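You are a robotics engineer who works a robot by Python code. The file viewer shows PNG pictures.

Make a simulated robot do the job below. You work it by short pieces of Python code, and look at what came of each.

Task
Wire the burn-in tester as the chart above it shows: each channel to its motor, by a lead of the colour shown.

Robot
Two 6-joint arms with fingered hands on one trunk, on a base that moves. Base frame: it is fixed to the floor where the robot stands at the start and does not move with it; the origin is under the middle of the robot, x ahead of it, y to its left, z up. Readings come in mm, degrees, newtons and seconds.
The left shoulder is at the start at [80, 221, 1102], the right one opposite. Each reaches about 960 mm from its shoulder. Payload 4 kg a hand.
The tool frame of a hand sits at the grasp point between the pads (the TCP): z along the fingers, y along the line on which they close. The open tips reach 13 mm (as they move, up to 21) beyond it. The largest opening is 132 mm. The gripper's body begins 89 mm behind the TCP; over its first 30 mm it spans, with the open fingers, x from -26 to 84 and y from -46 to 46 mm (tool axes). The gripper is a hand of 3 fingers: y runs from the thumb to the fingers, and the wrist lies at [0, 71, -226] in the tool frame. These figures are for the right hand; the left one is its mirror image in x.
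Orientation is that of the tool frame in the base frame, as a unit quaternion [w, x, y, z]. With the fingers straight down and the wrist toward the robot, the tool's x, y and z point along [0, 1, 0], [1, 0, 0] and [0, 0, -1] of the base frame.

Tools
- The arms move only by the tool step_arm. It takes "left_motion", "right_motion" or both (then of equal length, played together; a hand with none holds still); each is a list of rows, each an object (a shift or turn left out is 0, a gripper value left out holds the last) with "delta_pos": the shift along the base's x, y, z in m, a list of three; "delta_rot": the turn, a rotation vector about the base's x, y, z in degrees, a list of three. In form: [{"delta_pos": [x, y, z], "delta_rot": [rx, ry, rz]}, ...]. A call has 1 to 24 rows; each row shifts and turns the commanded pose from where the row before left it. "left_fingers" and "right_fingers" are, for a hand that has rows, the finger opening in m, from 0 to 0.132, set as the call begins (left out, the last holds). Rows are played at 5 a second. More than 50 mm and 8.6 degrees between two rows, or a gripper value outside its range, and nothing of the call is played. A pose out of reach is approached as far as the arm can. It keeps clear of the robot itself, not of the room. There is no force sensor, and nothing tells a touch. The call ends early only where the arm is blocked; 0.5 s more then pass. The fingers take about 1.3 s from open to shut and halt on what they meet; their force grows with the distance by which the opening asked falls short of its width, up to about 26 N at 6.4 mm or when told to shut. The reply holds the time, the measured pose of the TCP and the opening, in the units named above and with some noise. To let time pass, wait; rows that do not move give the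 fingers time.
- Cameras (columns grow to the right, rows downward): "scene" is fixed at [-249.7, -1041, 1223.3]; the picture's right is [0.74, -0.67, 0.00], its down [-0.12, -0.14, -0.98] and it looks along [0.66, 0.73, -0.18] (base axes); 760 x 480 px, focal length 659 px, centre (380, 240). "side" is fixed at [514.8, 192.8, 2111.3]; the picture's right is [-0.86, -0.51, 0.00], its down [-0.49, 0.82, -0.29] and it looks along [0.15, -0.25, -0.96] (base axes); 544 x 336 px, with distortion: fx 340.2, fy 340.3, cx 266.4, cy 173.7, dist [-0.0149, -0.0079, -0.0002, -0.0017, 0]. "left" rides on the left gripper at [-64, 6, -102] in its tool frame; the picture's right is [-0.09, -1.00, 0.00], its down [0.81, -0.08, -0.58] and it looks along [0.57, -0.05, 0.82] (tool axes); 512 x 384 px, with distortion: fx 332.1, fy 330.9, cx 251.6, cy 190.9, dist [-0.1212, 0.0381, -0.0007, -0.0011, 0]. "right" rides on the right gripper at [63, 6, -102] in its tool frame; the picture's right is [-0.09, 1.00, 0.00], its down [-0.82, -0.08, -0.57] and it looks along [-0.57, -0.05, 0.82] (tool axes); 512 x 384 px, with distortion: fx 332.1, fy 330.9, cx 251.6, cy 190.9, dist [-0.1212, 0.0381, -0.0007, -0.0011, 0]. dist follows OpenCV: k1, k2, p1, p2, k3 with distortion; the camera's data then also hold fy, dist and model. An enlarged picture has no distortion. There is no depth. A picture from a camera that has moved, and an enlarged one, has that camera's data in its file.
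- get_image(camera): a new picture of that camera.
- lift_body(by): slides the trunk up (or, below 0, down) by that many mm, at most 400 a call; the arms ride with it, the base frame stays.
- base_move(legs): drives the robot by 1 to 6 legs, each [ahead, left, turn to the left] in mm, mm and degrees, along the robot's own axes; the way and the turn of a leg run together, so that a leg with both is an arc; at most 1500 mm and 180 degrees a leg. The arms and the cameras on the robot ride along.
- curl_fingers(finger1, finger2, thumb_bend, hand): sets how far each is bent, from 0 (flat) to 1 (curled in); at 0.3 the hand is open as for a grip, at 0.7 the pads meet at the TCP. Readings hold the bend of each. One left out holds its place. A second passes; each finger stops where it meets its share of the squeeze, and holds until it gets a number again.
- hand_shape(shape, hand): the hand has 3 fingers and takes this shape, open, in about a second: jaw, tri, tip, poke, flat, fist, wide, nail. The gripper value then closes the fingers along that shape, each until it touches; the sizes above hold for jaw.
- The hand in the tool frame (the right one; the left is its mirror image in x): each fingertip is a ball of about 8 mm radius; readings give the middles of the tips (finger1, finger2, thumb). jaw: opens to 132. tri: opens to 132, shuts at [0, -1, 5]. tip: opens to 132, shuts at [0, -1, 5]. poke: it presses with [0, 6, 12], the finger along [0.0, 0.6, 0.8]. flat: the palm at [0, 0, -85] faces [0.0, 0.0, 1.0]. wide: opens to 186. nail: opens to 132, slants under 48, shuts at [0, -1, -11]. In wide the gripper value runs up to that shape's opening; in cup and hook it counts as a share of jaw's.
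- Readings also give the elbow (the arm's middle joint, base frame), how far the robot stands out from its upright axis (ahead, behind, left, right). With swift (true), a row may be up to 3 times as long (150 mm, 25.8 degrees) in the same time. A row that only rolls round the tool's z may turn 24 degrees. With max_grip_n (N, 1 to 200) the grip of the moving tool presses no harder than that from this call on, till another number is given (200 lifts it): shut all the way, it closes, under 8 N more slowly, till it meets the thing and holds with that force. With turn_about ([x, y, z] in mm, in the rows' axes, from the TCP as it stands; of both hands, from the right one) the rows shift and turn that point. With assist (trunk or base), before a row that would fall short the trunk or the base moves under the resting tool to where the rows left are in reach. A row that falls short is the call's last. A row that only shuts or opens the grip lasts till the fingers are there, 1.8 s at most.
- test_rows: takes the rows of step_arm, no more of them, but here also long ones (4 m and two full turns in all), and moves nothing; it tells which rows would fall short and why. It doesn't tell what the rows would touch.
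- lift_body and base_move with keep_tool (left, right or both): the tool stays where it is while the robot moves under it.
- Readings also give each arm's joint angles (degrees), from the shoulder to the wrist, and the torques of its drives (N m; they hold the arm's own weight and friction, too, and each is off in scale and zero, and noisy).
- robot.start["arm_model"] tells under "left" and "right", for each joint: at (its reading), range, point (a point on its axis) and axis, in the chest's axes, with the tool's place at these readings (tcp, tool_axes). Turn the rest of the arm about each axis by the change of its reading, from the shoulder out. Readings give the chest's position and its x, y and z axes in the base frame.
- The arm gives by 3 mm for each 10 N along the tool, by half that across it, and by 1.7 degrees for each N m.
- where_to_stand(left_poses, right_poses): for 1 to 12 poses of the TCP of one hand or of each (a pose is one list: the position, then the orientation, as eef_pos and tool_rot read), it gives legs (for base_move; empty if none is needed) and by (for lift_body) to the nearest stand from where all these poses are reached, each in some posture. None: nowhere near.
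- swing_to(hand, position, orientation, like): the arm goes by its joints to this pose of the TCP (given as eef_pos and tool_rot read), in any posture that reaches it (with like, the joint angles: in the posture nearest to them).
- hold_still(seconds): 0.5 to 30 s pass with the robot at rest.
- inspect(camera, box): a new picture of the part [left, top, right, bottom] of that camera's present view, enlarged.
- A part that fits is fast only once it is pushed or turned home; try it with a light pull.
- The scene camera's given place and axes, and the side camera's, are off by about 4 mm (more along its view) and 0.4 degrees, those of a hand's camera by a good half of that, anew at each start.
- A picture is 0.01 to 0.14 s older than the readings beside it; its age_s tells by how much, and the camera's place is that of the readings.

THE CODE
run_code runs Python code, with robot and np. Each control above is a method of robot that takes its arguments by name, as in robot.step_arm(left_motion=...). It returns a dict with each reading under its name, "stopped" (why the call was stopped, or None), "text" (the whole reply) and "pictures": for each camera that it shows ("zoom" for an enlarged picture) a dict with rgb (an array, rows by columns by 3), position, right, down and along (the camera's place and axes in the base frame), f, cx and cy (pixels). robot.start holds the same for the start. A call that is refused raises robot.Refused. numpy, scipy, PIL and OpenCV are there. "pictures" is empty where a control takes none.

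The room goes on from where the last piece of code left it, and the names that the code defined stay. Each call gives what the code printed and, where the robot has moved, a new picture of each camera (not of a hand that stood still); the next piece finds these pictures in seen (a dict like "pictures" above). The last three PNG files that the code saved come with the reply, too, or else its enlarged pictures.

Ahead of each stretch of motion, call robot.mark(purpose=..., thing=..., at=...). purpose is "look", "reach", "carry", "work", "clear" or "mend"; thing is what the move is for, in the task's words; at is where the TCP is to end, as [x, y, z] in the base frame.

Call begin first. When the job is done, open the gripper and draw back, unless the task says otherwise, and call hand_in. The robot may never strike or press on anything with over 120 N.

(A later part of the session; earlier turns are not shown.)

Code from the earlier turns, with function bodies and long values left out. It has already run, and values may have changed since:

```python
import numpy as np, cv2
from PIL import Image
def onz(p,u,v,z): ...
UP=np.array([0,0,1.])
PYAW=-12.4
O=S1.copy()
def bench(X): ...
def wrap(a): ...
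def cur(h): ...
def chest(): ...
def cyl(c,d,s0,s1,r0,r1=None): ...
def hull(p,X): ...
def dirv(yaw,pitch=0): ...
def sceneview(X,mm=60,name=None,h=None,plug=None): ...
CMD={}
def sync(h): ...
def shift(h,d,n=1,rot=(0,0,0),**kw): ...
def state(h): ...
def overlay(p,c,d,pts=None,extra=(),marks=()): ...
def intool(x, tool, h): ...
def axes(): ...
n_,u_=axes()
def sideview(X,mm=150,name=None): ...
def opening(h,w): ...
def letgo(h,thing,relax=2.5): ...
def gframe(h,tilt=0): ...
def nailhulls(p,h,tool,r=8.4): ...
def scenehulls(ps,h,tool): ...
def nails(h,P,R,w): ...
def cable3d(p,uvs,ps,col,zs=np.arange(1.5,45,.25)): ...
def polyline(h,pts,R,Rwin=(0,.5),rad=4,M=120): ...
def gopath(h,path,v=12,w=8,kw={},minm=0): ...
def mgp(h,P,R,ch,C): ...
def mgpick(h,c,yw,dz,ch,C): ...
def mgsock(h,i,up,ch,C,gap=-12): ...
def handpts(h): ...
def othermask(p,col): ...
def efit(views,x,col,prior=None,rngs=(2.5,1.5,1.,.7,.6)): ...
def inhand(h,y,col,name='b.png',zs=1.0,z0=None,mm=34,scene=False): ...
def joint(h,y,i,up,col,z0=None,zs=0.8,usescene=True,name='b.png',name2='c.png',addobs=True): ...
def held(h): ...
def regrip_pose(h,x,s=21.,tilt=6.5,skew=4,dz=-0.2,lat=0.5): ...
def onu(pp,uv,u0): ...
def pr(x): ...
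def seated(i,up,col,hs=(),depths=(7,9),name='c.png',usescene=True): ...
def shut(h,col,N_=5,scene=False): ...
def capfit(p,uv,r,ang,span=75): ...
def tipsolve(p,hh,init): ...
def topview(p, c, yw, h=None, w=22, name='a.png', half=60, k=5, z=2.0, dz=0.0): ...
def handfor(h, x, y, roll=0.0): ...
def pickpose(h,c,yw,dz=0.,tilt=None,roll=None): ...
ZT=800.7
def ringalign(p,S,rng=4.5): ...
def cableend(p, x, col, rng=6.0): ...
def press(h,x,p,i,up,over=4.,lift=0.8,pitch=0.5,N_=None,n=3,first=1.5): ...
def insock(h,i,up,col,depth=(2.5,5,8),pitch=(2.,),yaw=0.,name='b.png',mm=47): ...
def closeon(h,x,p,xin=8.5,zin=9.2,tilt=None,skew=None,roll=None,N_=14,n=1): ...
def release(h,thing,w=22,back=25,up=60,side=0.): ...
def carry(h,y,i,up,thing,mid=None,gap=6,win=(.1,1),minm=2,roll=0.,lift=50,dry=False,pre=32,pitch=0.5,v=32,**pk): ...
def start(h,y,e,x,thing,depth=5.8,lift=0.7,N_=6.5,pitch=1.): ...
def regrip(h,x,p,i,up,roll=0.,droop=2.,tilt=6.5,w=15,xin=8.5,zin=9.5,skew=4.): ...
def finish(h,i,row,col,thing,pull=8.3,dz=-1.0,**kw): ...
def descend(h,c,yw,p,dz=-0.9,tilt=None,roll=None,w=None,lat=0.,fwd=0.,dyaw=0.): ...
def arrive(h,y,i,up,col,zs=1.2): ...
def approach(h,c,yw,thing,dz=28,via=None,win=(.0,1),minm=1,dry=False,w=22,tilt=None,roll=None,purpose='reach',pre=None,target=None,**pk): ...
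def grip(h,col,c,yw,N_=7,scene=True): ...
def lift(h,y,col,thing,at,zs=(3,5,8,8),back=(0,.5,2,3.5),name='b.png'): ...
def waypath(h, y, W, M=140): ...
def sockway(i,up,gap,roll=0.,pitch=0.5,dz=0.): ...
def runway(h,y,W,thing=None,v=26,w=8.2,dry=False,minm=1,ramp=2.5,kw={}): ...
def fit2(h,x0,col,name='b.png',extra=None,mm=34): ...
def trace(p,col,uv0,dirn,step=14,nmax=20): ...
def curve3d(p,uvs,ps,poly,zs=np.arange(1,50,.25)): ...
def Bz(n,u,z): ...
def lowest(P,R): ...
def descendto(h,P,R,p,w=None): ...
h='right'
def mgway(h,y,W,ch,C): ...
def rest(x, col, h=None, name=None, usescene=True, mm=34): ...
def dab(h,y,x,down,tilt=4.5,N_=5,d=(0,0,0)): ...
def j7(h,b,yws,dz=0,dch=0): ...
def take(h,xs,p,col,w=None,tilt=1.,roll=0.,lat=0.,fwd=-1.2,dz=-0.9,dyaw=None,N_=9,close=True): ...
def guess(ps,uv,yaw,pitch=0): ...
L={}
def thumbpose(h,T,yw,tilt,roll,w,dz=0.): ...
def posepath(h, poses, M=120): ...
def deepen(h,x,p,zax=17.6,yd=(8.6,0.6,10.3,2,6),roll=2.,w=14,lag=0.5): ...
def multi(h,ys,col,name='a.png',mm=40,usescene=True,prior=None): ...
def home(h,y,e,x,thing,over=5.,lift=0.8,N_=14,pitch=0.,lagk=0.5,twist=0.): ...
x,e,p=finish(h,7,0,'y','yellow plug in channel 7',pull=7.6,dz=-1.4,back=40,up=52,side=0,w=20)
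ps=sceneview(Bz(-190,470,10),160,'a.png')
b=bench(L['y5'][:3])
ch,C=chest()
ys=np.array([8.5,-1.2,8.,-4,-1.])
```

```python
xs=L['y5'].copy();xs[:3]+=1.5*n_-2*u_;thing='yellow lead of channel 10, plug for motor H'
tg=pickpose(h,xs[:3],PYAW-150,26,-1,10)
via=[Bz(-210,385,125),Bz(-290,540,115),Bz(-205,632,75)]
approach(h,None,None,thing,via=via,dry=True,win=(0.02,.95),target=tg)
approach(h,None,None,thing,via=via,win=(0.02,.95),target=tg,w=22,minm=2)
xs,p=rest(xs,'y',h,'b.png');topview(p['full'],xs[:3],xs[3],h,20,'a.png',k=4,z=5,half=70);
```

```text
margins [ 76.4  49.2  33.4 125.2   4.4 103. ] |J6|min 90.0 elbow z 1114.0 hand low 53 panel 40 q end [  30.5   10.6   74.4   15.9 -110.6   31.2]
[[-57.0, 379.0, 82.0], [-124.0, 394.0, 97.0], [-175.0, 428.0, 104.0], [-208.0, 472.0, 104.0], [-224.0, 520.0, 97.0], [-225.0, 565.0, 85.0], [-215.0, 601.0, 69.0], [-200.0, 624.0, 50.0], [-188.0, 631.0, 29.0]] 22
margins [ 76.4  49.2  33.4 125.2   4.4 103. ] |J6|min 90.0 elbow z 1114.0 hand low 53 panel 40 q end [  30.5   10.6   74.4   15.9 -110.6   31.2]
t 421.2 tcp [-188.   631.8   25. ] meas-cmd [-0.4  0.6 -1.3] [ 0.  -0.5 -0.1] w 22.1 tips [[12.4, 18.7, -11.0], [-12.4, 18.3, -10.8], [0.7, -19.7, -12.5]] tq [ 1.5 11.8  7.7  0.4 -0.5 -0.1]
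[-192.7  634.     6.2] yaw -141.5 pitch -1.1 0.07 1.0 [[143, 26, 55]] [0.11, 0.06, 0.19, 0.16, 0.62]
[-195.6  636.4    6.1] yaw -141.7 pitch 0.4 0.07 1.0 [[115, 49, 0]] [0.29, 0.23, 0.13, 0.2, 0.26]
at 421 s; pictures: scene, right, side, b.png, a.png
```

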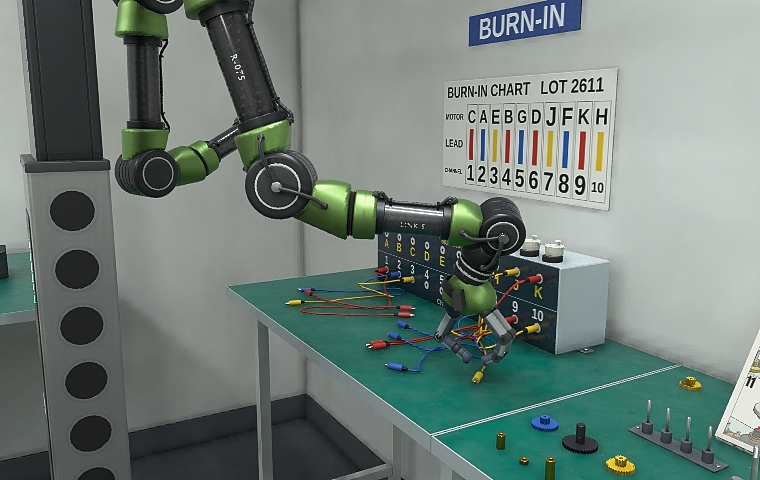

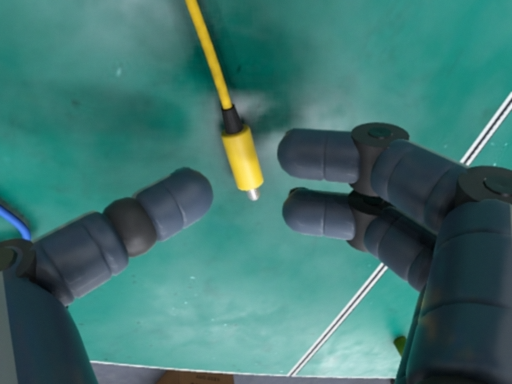

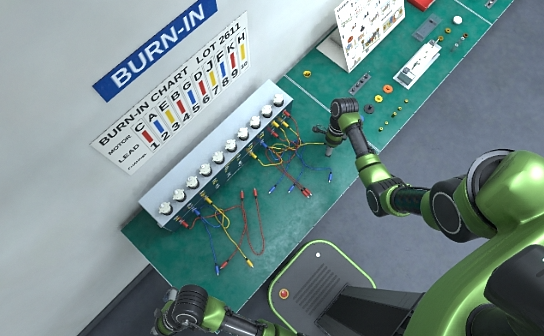

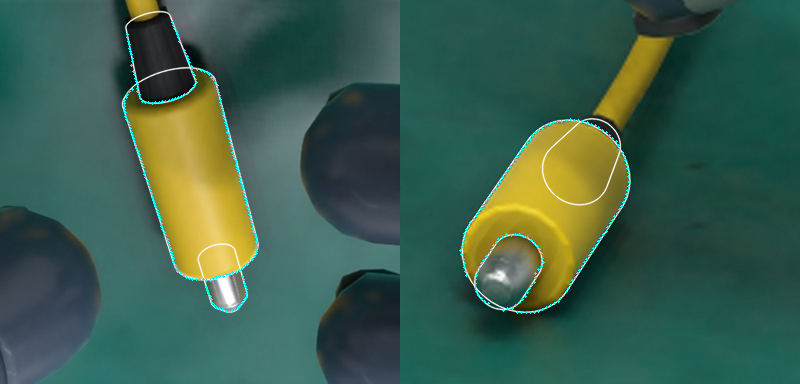

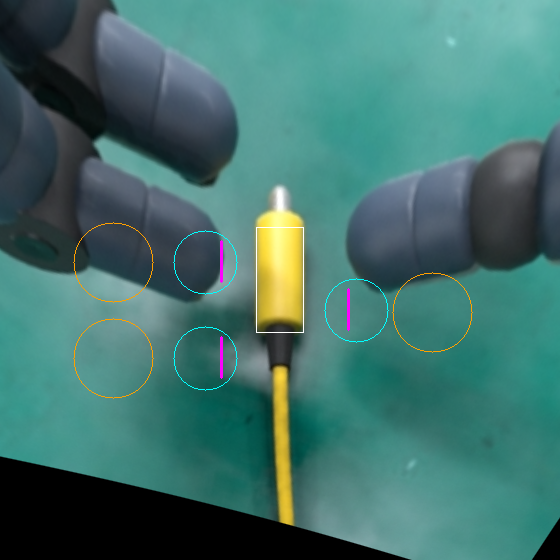

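```python
y,x,p=take(h,xs,p,'y',w=20,tilt=0.8,roll=1.,dz=-1.0,fwd=-1.2,dyaw=-6,N_=7)
```

```text
margins [ 75.9  77.4  53.6 147.1   1.8 141.3] |J6|min 110.0 elbow z 1129.0 hand low 33 panel 104 q end [  31.1   19.4   55.6   16.6 -110.3   27.5]
t 422.6 tcp [-185.   630.1   -2.5] meas-cmd [0.4 0.5 0.8] [-0.1  0.3 -0.4] w 20.2 tips [[12.6, 17.6, -10.1], [-12.0, 17.8, -11.0], [-0.3, -19.2, -12.4]] tq [ 1.  14.1  6.5  0.4 -0.2 -0.1]
[-193.4  635.1    6.1] yaw -141.9 pitch -0.9 0.07 0.98 [[137, 16, 34]] [0.15, 0.06, 0.17, 0.22, 0.49]
before [ 9.8  0.6  8.2  5.8 -2. ]
t 423.9 tcp [-184.6  629.9   -2.9] meas-cmd [0.8 0.3 0.4] [-0.   0.1 -0.2] w 5.9 tips [[12.1, 9.4, -11.0], [-12.8, 10.8, -10.5], [-0.1, -12.3, -12.9]] tq [ 1.2 13.   7.   0.2 -0.5 -0. ]
in hand [10.4 -0.9  8.4 -1.8 -1.7] {'med': 0.06, 'inl': 0.97, 'n': [[69, 19, 26]], 'sd': [0.49, 0.14, 0.57, 0.27, 0.62]} world [-194.3  634.     6. ] pitch -0.7
at 424 s; pictures: scene, right, side, c.png, a.png
```

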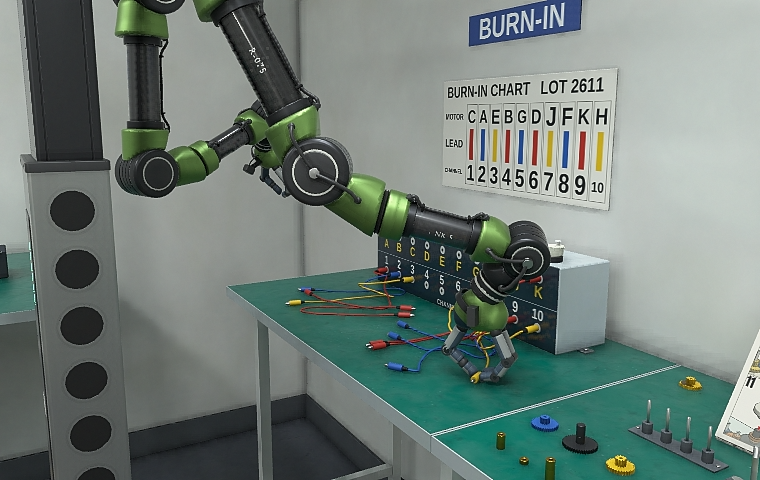

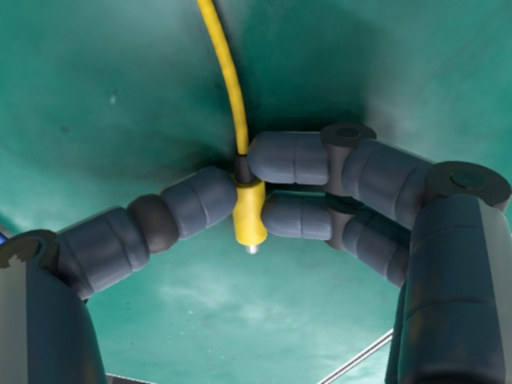

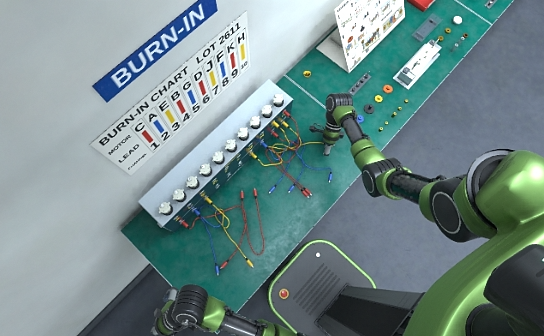

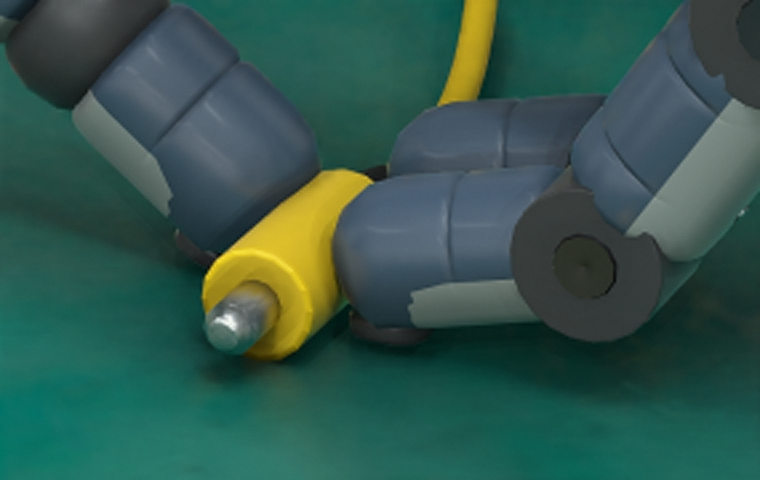

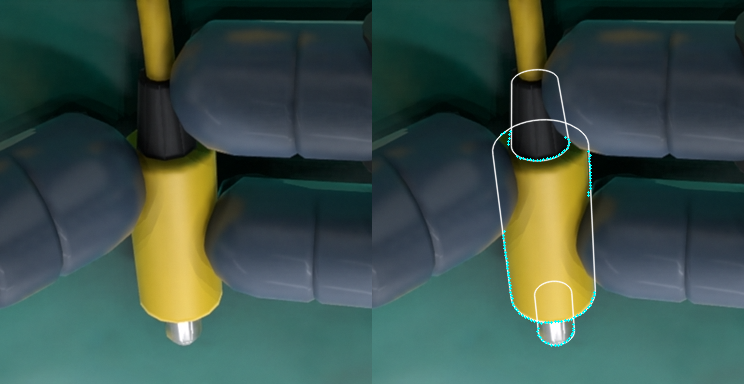

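```python
sync(h);CMD[h]=(CMD[h][0]-UP*0.4,CMD[h][1]);y=np.array([10.4,-1.,8.2,-1.8,-1.4])
W=[[-196,635,12,-150,0,3],[-225,642,22,-154,1,10],[-275,635,34,-158,2,17],[-316,598,48,-160,3,21]]
runway(h,y,W,dry=True)
runway(h,y,W,thing=thing,v=26,ramp=2.5,minm=2,kw={'max_grip_n':8})
y1,x,p=inhand(h,y,'y',name='a.png',z0=8);sceneview(Bz(-170,500,30),170,'b.png');
```

```text
margins [ 74.8  54.1  45.5 148.6   3.8 129. ] |J6|min 107.0 elbow z 1114.0 hand low 33 panel 103 q end [  27.9  -11.9  101.5    9.  -107.2   43. ]
9 rows; J6 [-110.0, -111.0, -111.0, -110.0, -110.0, -109.0, -109.0, -108.0, -108.0, -107.0, -107.0] J4 [55.0, 64.0, 71.0, 76.0, 81.0, 85.0, 89.0, 92.0, 96.0, 99.0, 102.0] J7 [28.0, 31.0, 32.0, 34.0, 35.0, 36.0, 37.0, 38.0, 39.0, 41.0, 43.0]
margins [ 74.8  54.1  45.5 148.6   3.8 129. ] |J6|min 107.0 elbow z 1114.0 hand low 33 panel 103 q end [  27.9  -11.9  101.5    9.  -107.2   43. ]
t 426.1 tcp [-304.8  598.6   40. ] meas-cmd [0.8 0.5 0.2] [0.1 0.4 0. ] w 5.3 tips [[12.1, 9.4, -11.0], [-12.8, 10.8, -10.5], [-0.1, -12.6, -12.2]] tq [ 1.3  4.1  8.2  0.3 -0.4  0. ]
held True
in hand [11.5 -1.3  6.5 -2.8  1.5] {'med': 0.07, 'inl': 0.96, 'n': [[74, 20, 40]], 'sd': [0.54, 0.25, 0.53, 0.32, 0.7]} world [-315.5  599.    46. ] pitch 5.7
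at 426 s; pictures: scene, right, side, a.png, b.png
```

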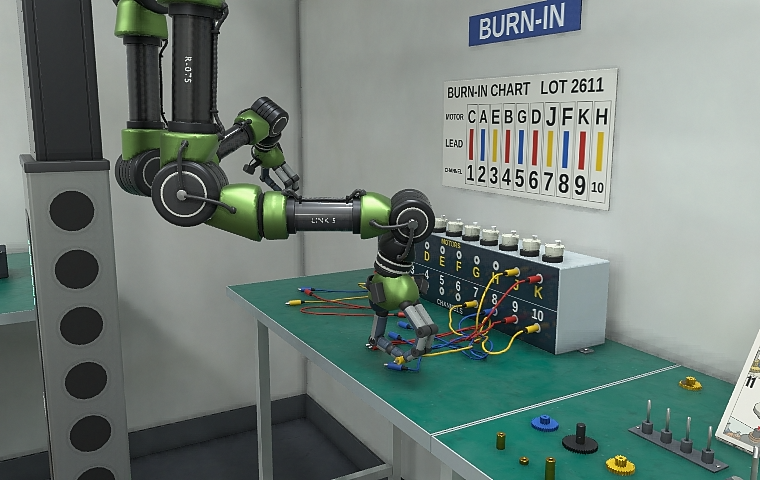

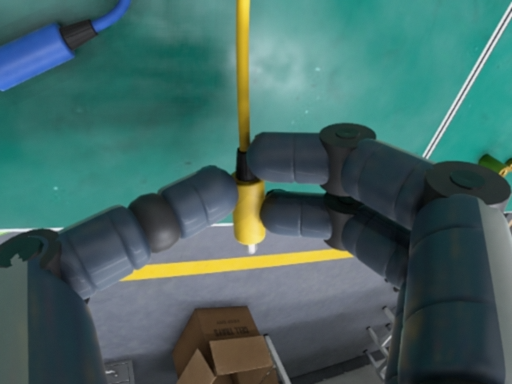

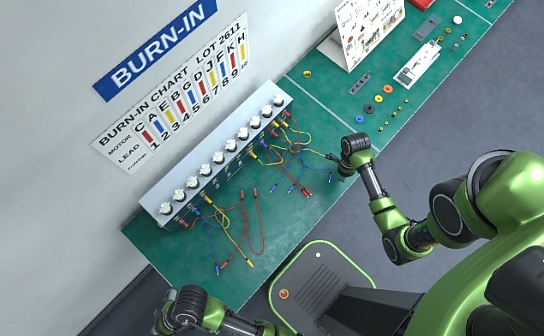

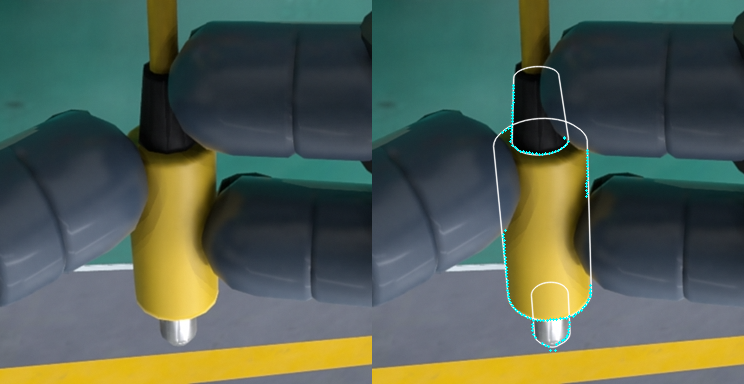

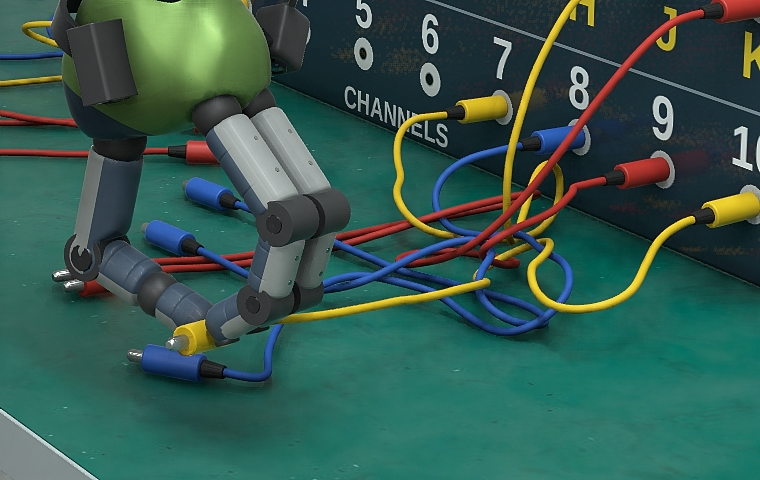

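```python
x5,p5=rest(L['b5'],'b',h,'a.png')
ch,C=chest();b=bench(x5[:3]);y=np.array([11.2,-1.2,6.9,-2.6,1.2])
W=[[-305,570,44,-185,3,12],[-292,540,32,-212,1,4],[b[0],b[1],21,-219,0,2]]
runway(h,y,W,dry=True)
```

```text
[-293.5  532.3    7.7] yaw 133.2 pitch 8.2 0.04 0.97 [[6, 0, 26]] [0.54, 0.48, 0.66, 2.35, 3.27]
[-288.   527.7    6. ] yaw 123.3 pitch -0.1 0.06 0.99 [[115, 18, 51]] [0.26, 0.28, 0.14, 0.71, 0.33]
margins [ 73.8  51.4  46.5 125.9   7.5  84.1] |J6|min 82.0 elbow z 1115.0 hand low 50 panel 197 q end [ 33.2 -14.6  98.2  38.1 -82.3  87.9]
11 rows; J6 [-107.0, -108.0, -107.0, -106.0, -104.0, -102.0, -98.0, -95.0, -91.0, -86.0, -82.0] J4 [101.0, 100.0, 100.0, 99.0, 99.0, 99.0, 98.0, 98.0, 99.0, 99.0, 98.0] J7 [43.0, 49.0, 55.0, 60.0, 66.0, 71.0, 76.0, 80.0, 84.0, 86.0, 88.0]
at 426 s; pictures: a.png
```

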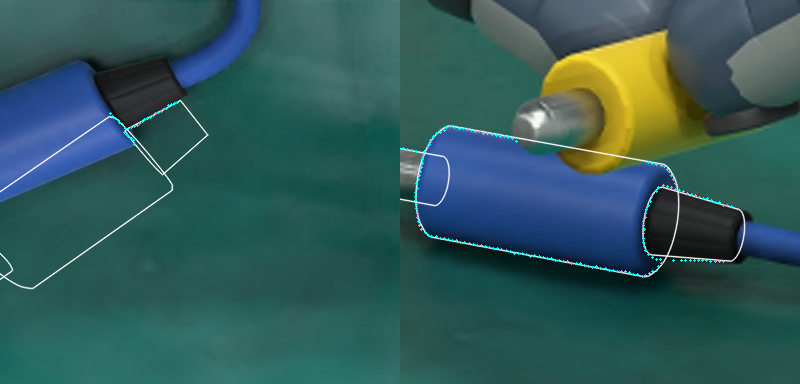

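```python
W=[[-305,570,44,-185,3,12],[-291,537,32,-211,1,4],[-286.3,526,24,-218,0,2]]
runway(h,y,W,thing=thing,v=22,ramp=2)
ps=sceneview(Bz(-286,526,14),40,'b.png')
y1,x,p=inhand(h,y,'y',name='a.png',z0=6.9)
def scenerel(h,x,col,xs,cols):
    # held plug and support, both in the scene camera
    ps=sceneview(x[:3]-6*UP,40);occ=scenehulls(ps,h,cur(h));out=[]
    try:
        a,E,q=efit([(ps,occ)],x,col,prior=lambda t:[(t[2]-x[2])/0.4,(t[3]-x[3])/0.7,(t[4]-x[4])/0.7],rngs=(3,2,1.3,.9,.6));print('held',bench(a[:3])-UP*(ZT-O[2]),q['n'],q['inl'],q['sd'])
    except ValueError: a=None;print('held not seen')
    try:
        b,E2,q=efit([(ps,occ+[hull(ps,cyl(x[:3],dirv(x[3],x[4]),-22,22,6.5))])],xs,cols,prior=lambda t:[(t[2]-ZT-6.1)/0.15,t[4]/1.],rngs=(2,1.3,.9,.6));print('rest',bench(b[:3])-UP*(ZT-O[2]),'yaw %.1f'%wrap(b[3]-PYAW),q['n'],q['inl'],q['sd'])
    except ValueError: b=None;print('rest not seen')
    return a,b
a,b=scenerel(h,x,'y',np.r_[Bz(-288,527.7,6),PYAW+123.3,0],'b')
```

```text
margins [ 75.   51.9  46.6 125.9   7.5  83.1] |J6|min 82.0 elbow z 1115.0 hand low 53 panel 198 q end [ 31.3 -14.1  98.3  38.1 -82.2  88.9]
t 428.7 tcp [-278.6  533.4   17. ] meas-cmd [-0.7 -0.4 -0.4] [0.1 0.4 0.1] w 5.2 tips [[12.1, 9.4, -11.0], [-12.8, 10.8, -10.5], [-0.1, -12.6, -12.2]] tq [ 1.8  3.4  8.   0.6 -0.1 -0.1]
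held True
in hand [11.4 -1.3  6.6 -3.3  2.4] {'med': 0.05, 'inl': 0.99, 'n': [[73, 23, 37]], 'sd': [0.29, 0.37, 0.57, 0.21, 0.66]} world [-285.1  525.2   25.4] pitch 1.4
held [-285.9  531.1   25.4] [[13, 7, 0]] 0.95 [0.77, 0.84, 0.4, 0.67, 0.48]
rest [-287.9  527.3    6.1] yaw 123.7 [[116, 18, 39]] 0.96 [0.27, 0.29, 0.15, 0.7, 0.32]
at 429 s; pictures: scene, right, side, b.png, a.png
```

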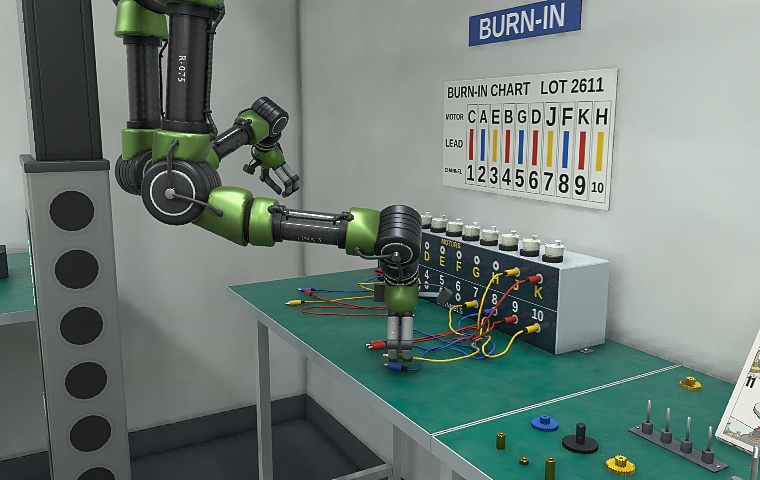

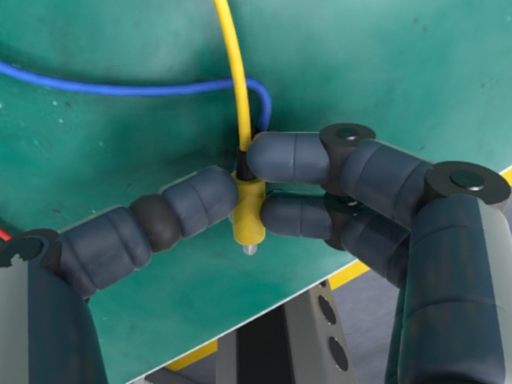

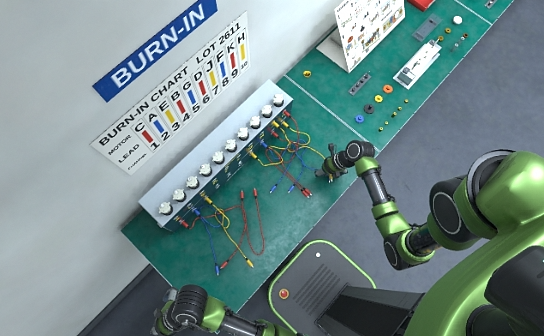

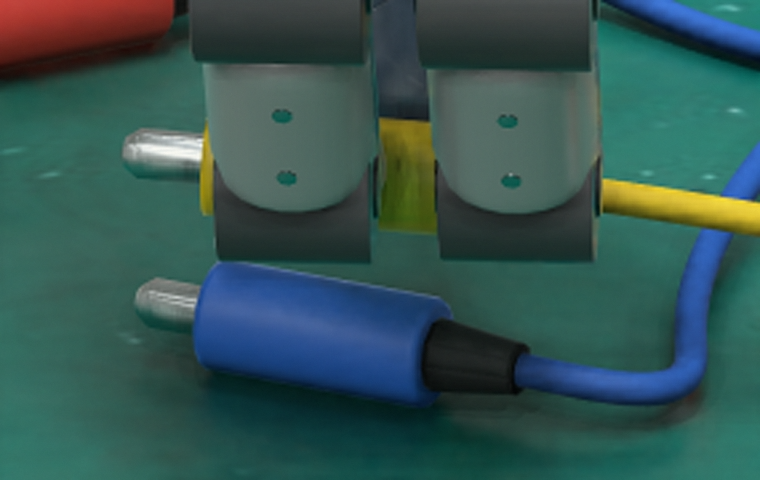

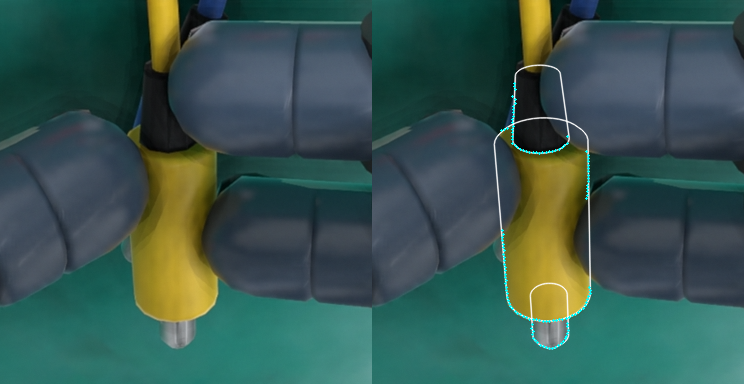

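```python
A=onz(p,70+140,250,ZT+6);Bq=onz(p,70+207,22,ZT+6);print(bench(A),bench(Bq),np.linalg.norm(A-Bq))
d=(A-Bq)/np.linalg.norm(A-Bq);cc=Bq+d*22.3;print(bench(cc),np.degrees(np.arctan2(d[1],d[0]))-PYAW)
print(intool(np.r_[cc,PYAW+123.5,0],p['tool'],h),y1)
Image.fromarray(overlay(p,cc,dirv(PYAW+123.5),None)).save('a.png')
```

```text
[-297.3  508.1    8.7] [-273.   542.6    8.7] 42.144027027924345
[-285.9  524.4    8.7] 125.13125218234627
[ 12.8  -2.2 -12.8 -21.4   1.7] [11.4 -1.3  6.6 -3.3  2.4]
at 429 s; pictures: a.png
```

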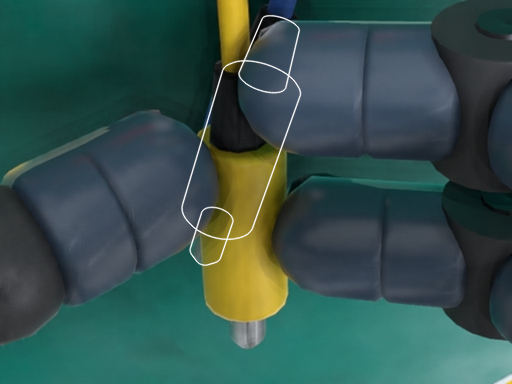

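```python
robot.mark(purpose='reach',thing='deeper grip on the yellow plug for motor H',at=(cur(h)[0]-10*UP).round().tolist())
G=p['tool'][1]@gframe(h)[0];d=G@np.array([0,0.6,0]);d[2]=-6.6
shift(h,d,2);state(h)
y1,x,p=inhand(h,y1,'y',name=None,z0=6.8)
x2=deepen(h,x,p,zax=17.8,yd=(9.0,0.6,10.2,3,6),w=11,lag=0.3)
y1,x,p=multi(h,[[a,-0.6,10,c_,-5] for a in (9,11.5) for c_ in (-4,4)],'y',prior=lambda x:[(x[2]-ZT-17.6)/0.4])
```

```text
t 429.5 tcp [-278.8  532.3   10.3] meas-cmd [-0.6 -1.9 -0.5] [0.  0.3 0.1] w 5.2 tips [[12.1, 9.4, -11.0], [-12.8, 10.8, -10.5], [-0.1, -12.6, -12.2]] tq [ 1.5  4.4  7.9  0.7 -0.1 -0. ]
in hand [11.2 -1.2  6.7 -3.3  2.4] {'med': 0.05, 'inl': 0.98, 'n': [[70, 22, 38]], 'sd': [0.3, 0.37, 0.58, 0.21, 0.67]} world [-285.7  525.    17.3] pitch 1.4
shift [-2.5 -2.4 -4.3] [ 5.6  4.3 -0.6] target tcp z 6.7
t 431.1 tcp [-280.8  531.     6.4] meas-cmd [-0.1 -0.8 -0. ] [-0.1  0.1  0.1] w 11.5 tips [[11.9, 13.1, -11.1], [-11.8, 13.7, -10.3], [-0.1, -15.1, -12.2]] tq [ 1.1  4.9  7.6  0.5 -0.4  0. ]
[-287.6  524.1   16.6] yaw 145.4 pitch 0.0 0.07 0.97 [[113, 17, 50], [4, 27, 0]] in hand [10.9 -0.8  7.7  0.8 -5.9]
at 431 s; pictures: scene, right, side, a.png
```

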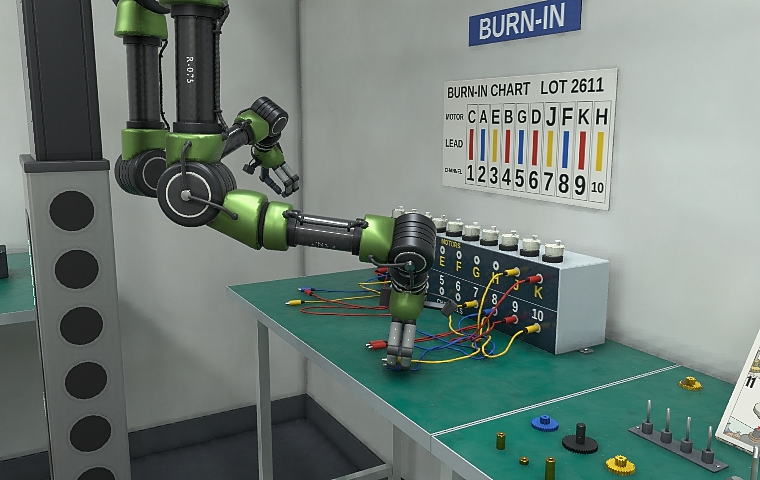

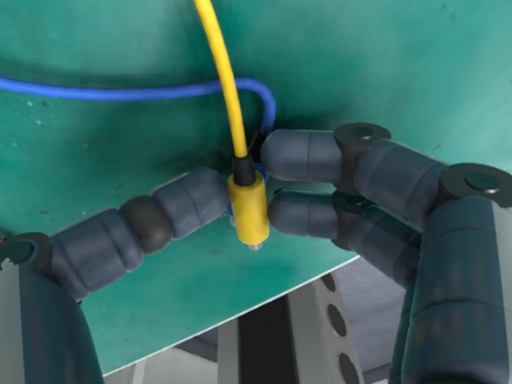

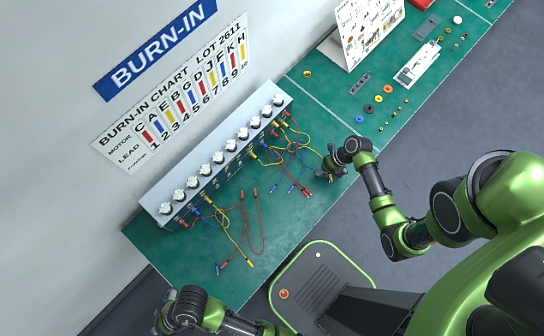

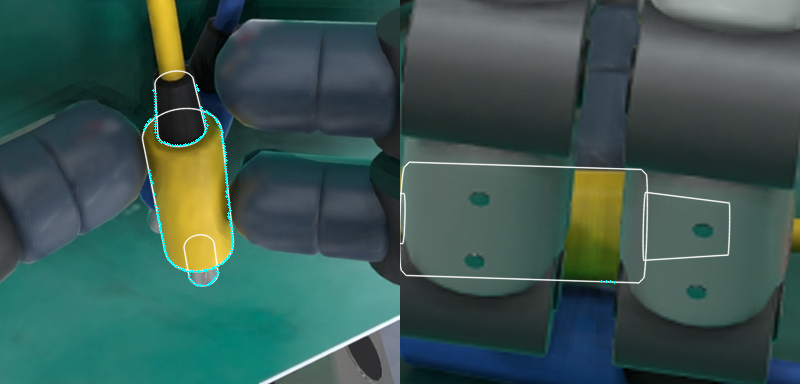

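```python
y1,x,p=inhand(h,[9.8,-0.8,9.5,0.8,-5.9],'y',name=None,z0=9.5,zs=5)
d=dirv(x[3])*0.8-1.0*UP
shift(h,d,1);shift(h,[0,0,0],1,max_grip_n=13,**opening(h,0));state(h)
y1,x,p=inhand(h,[9.5,-0.8,10,-3,-6],'y',name='a.png',z0=10,zs=5)
```

```text
in hand [10.1 -0.7  8.6  0.9 -6.2] {'med': 0.07, 'inl': 0.96, 'n': [[93, 17, 48]], 'sd': [0.36, 0.44, 0.55, 0.22, 0.59]} world [-286.9  524.7   17.4] pitch -0.2
t 432.5 tcp [-281.9  530.4    5.2] meas-cmd [-0.5 -1.  -0.2] [-0.1  0.4  0.2] w 6.2 tips [[12.7, 10.4, -11.0], [-12.3, 11.2, -11.0], [0.2, -11.9, -13.5]] tq [ 1.4  4.2  7.4  0.6 -0.2 -0.1]
in hand [ 9.9 -1.1 10.3 -4.2 -5.7] {'med': 0.07, 'inl': 0.99, 'n': [[73, 17, 34]], 'sd': [0.49, 0.61, 0.72, 0.25, 0.68]} world [-288.8  523.8   15.7] pitch 0.2
at 433 s; pictures: scene, right, side, a.png
```

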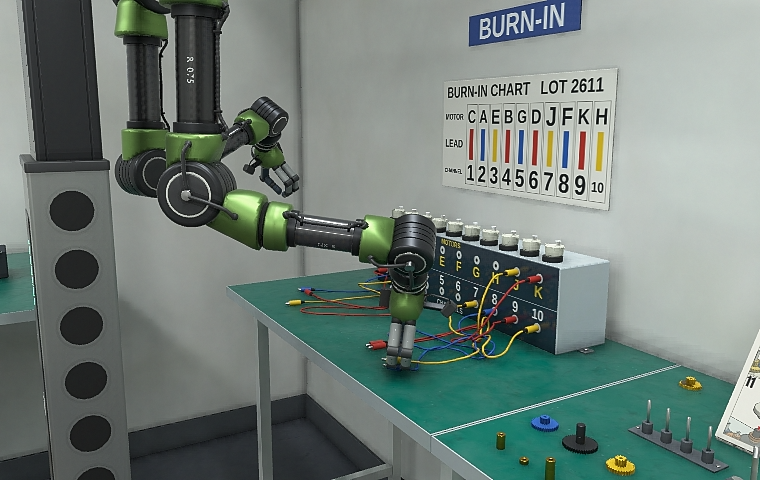

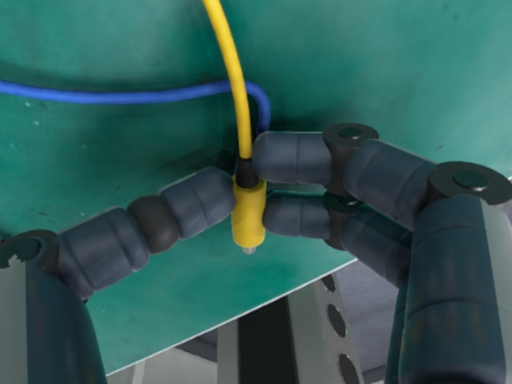

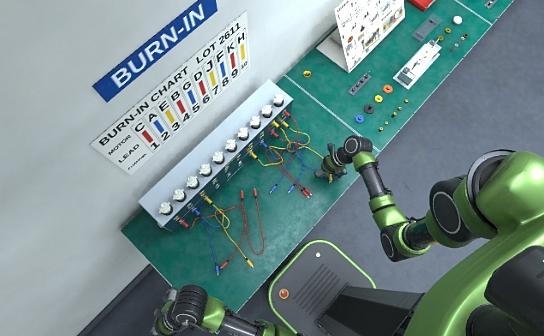

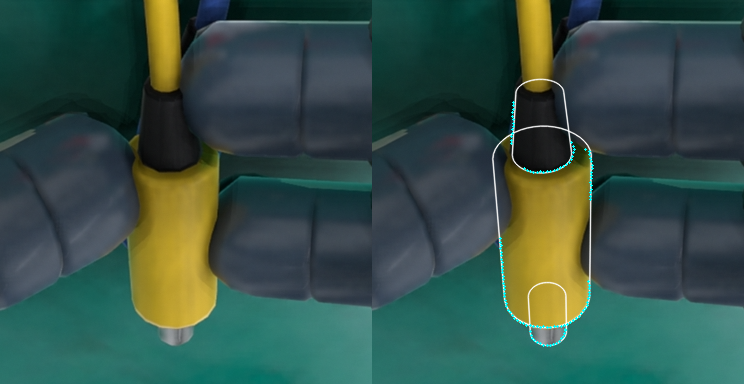

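```python
y=np.array([9.9,-1.1,10.2,-4.2,-5.7])
s=sockway(8,1,6);s2=sockway(8,1,28,dz=2)
W=[[-287,521,32,-216,0,3],[-280,503,70,-172,-2,14],[-245,470,105,-115,-3,35],[-175,445,128,-55,0,26],[-100,439,137,-10,1,5],s2,s]
runway(h,y,W,dry=True)
runway(h,y,W,thing=thing,v=32,ramp=2.5,minm=2)
y,e,p,x=arrive(h,y,8,1,'y');sceneview(Bz(-140,480,55),190,'c.png');
```

```text
margins [ 82.1  48.2  32.2 123.    5.   83.7] |J6|min 86.0 elbow z 1114.0 hand low 41 panel 18 q end [ -7.9  18.4  77.8 -40.9 -92.4 -87.3]
33 rows; J6 [-86.0, -98.0, -109.0, -107.0, -103.0, -106.0, -110.0, -109.0, -102.0, -96.0, -92.0] J4 [93.0, 98.0, 104.0, 111.0, 115.0, 114.0, 109.0, 102.0, 94.0, 87.0, 78.0] J7 [92.0, 86.0, 66.0, 45.0, 19.0, -11.0, -39.0, -64.0, -80.0, -88.0, -87.0]
margins [ 82.1  48.2  32.2 123.    5.   83.7] |J6|min 86.0 elbow z 1114.0 hand low 41 panel 18 q end [ -7.9  18.4  77.8 -40.9 -92.4 -87.3]
t 440.4 tcp [-35.3 437.4 121.3] meas-cmd [ 0.1 -0.9 -1.4] [-0.2 -0.2  0.1] w 6.2 tips [[12.7, 10.4, -11.0], [-12.3, 11.2, -11.0], [0.3, -12.3, -13.2]] tq [ 1.4 15.   7.8 -0.4  0.1  0. ]
held True
hole r 3.17 40 pose off [0.4 2.2 0.7] ring [9.27, 0.19, 0.04] 117 depth by ring -1.0
hand  in hand [ 9.6 -1.  10.3 -4.7 -5.9] tip-socket [-7.7 -2.4  0.1] yaw -0.2 pitch 0.5 0.09 0.88 [[60, 7, 41]]
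joint in hand [ 9.9 -1.   9.9 -4.7 -5.5] tip-socket [-7.3 -2.4 -0.1] yaw -0.2 pitch 0.9 0.11 0.86 [[61, 8, 42], [12, 0, 4]]
bias [-1.3 -2.3 -0.2]
at 440 s; pictures: scene, right, side, b.png, c.png
```

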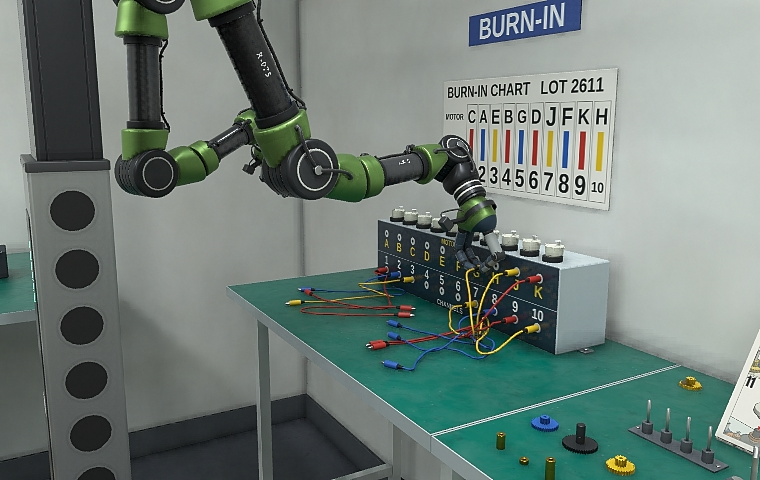

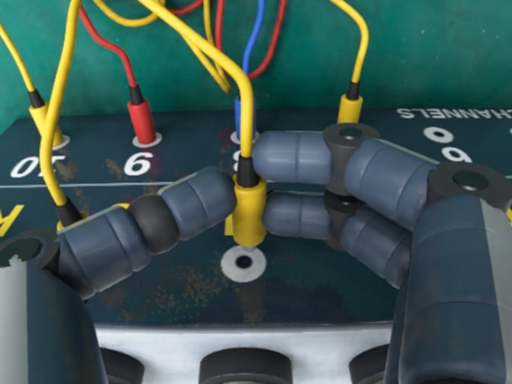

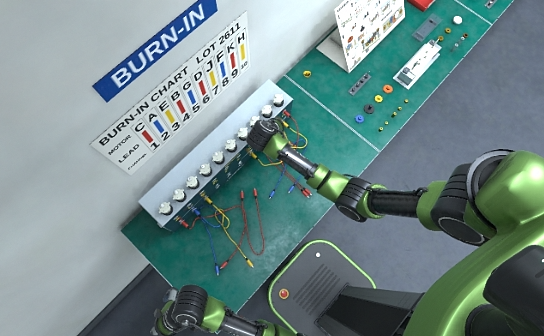

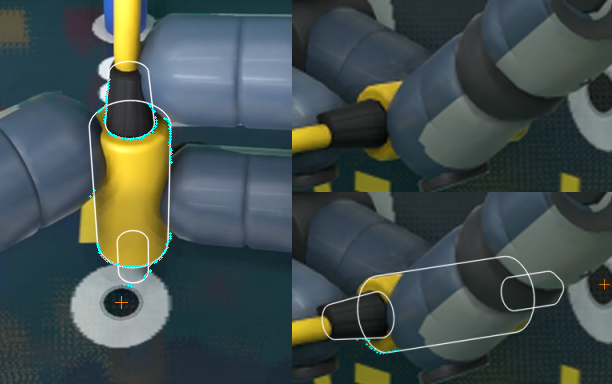

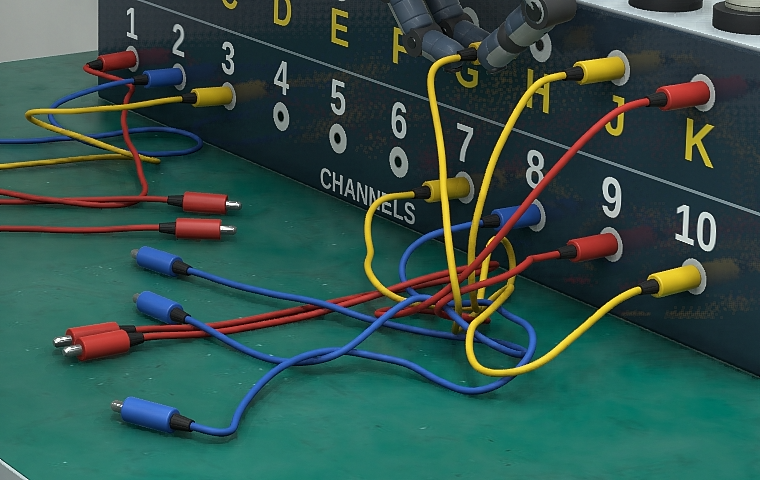

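```python
home(h,y,e,x,'yellow plug into motor socket H',over=5.5,lagk=0.3)
x,e,p=insock(h,8,1,'y',depth=(7,9),pitch=(0,))
```

```text
t 442.0 tcp [-18.8 439.2 122.1] meas-cmd [-5.5 -1.2 -1.2] [-0.1 -0.  -0. ] w 6.2 tips [[12.7, 10.4, -11.0], [-12.3, 11.2, -11.0], [0.3, -12.3, -13.2]] tq [ 0.8 21.3 10.6 -0.5  2.2  0.9]
boot end [-36.   -0.1  -2.2] [0.2, 0.2] -> gap 0.8 yaw -0.1 pitch 3.4
face-socket [-0.3 -0.2 -0. ] yaw -0.2 pitch 3.4 in hand [ 8.5 -0.7 10.4 -4.5 -2.8] axis over tips [ 0.5 -0.7 -2.3] 0.1 0.81 [[49, 0, 42]] ring 14 off [0.6 2.6 0.8]
at 442 s; pictures: scene, right, side, b.png
```

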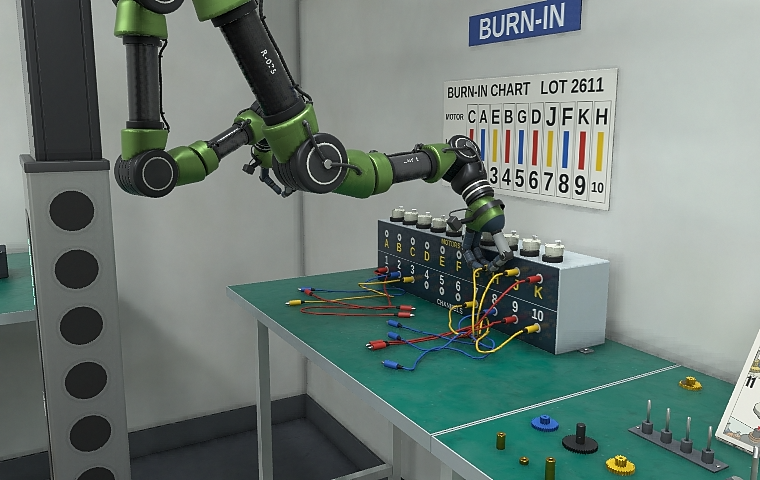

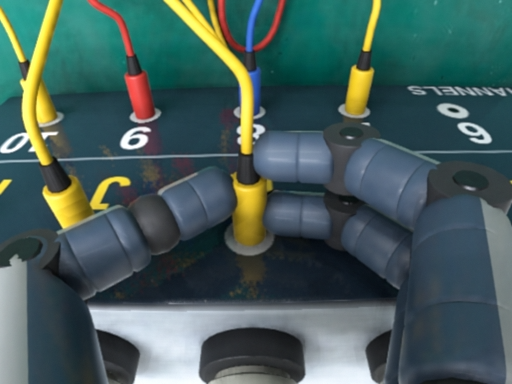

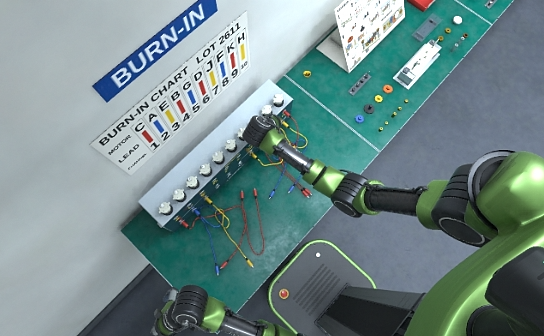

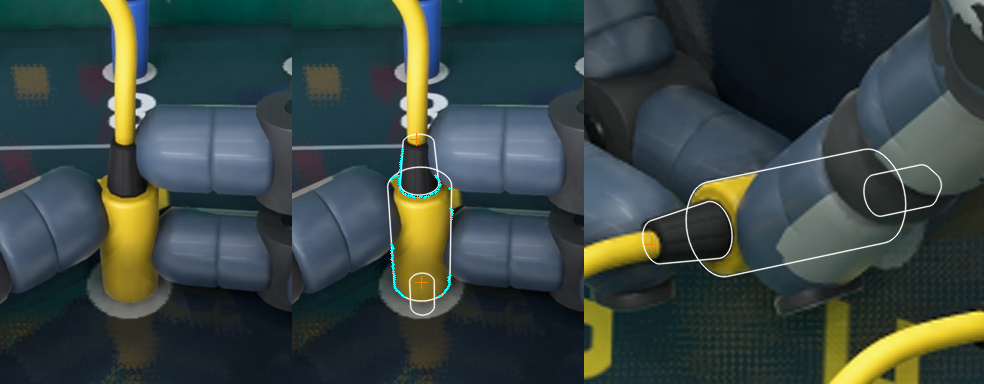

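```python
shift(h,1.2*n_+2.6*UP,1);state(h)
x,e,p=insock(h,8,1,'y',depth=(8,9),pitch=(0,),name=None)
if abs(x[4])<2.2 and e[0]>-0.7:
    x,e,p=finish(h,8,1,'y','yellow plug in motor socket H',pull=8.4,dz=-0.8,back=38,up=42,side=-12,w=20)
    seated(8,1,'y',[h],name=None);ps=sceneview(Bz(-190,450,10),160,'a.png');pd=sideview(Bz(-170,460,5),190,'b.png')
```

```text
t 442.5 tcp [-18.  440.  124.2] meas-cmd [-5.9 -0.4 -1.7] [-0.1  0.1  0.1] w 6.1 tips [[12.7, 10.4, -11.0], [-12.3, 11.2, -11.0], [0.3, -12.3, -13.2]] tq [ 1.9 23.2 11.7 -0.7  2.6  1. ]
boot end [-35.6   0.1  -0.2] [0.3, 0.3] -> gap 0.3 yaw 0.1 pitch 0.3
face-socket [-0.2 -0.2  0.1] yaw 0.2 pitch 0.4 in hand [ 7.5 -0.6 10.3 -4.1 -5.8] axis over tips [ 1.3 -1.2 -2.1] 0.1 0.72 [[45, 0, 43]] ring 14 off [0.6 2.2 0.8]
t 443.2 tcp [-19.7 439.3 123.3] meas-cmd [ 0.8 -1.1 -1.8] [-0.3 -0.2  0.1] w 6.0 tips [[12.7, 10.4, -11.0], [-12.0, 11.3, -10.1], [0.3, -12.3, -13.2]] tq [ 0.8 15.   8.8 -0.5 -0.3 -0.1]
boot end [-35.8   0.    0.2] [0.2, 0.2] -> gap 0.5 yaw 0.0 pitch -0.2
face-socket [-0.2 -0.1  0.1] yaw 0.1 pitch -0.2 in hand [ 9.2 -0.8  9.2 -4.3 -6.6] axis over tips [ 0.8 -1.2 -2.9] 0.1 0.82 [[46, 0, 43]] ring 14 off [0.4 1.7 0.5]
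t 444.8 tcp [-57.9 429.8 168.2] meas-cmd [-0.3  1.4  1.1] [ 0.1 -0.1  0.1] w 20.5 tips [[12.1, 18.5, -11.0], [-12.3, 18.5, -10.3], [0.4, -19.6, -11.3]] tq [ 1.4 14.1  7.6 -0.3 -0.1 -0.1]
8 1 y face-socket [ 0.3 -0.1  0.1] yaw 0.6 pitch -1.6 0.06 1.0 [[104, 0, 51], [120, 0, 39]]
at 445 s; pictures: scene, right, side, a.png, b.png
```

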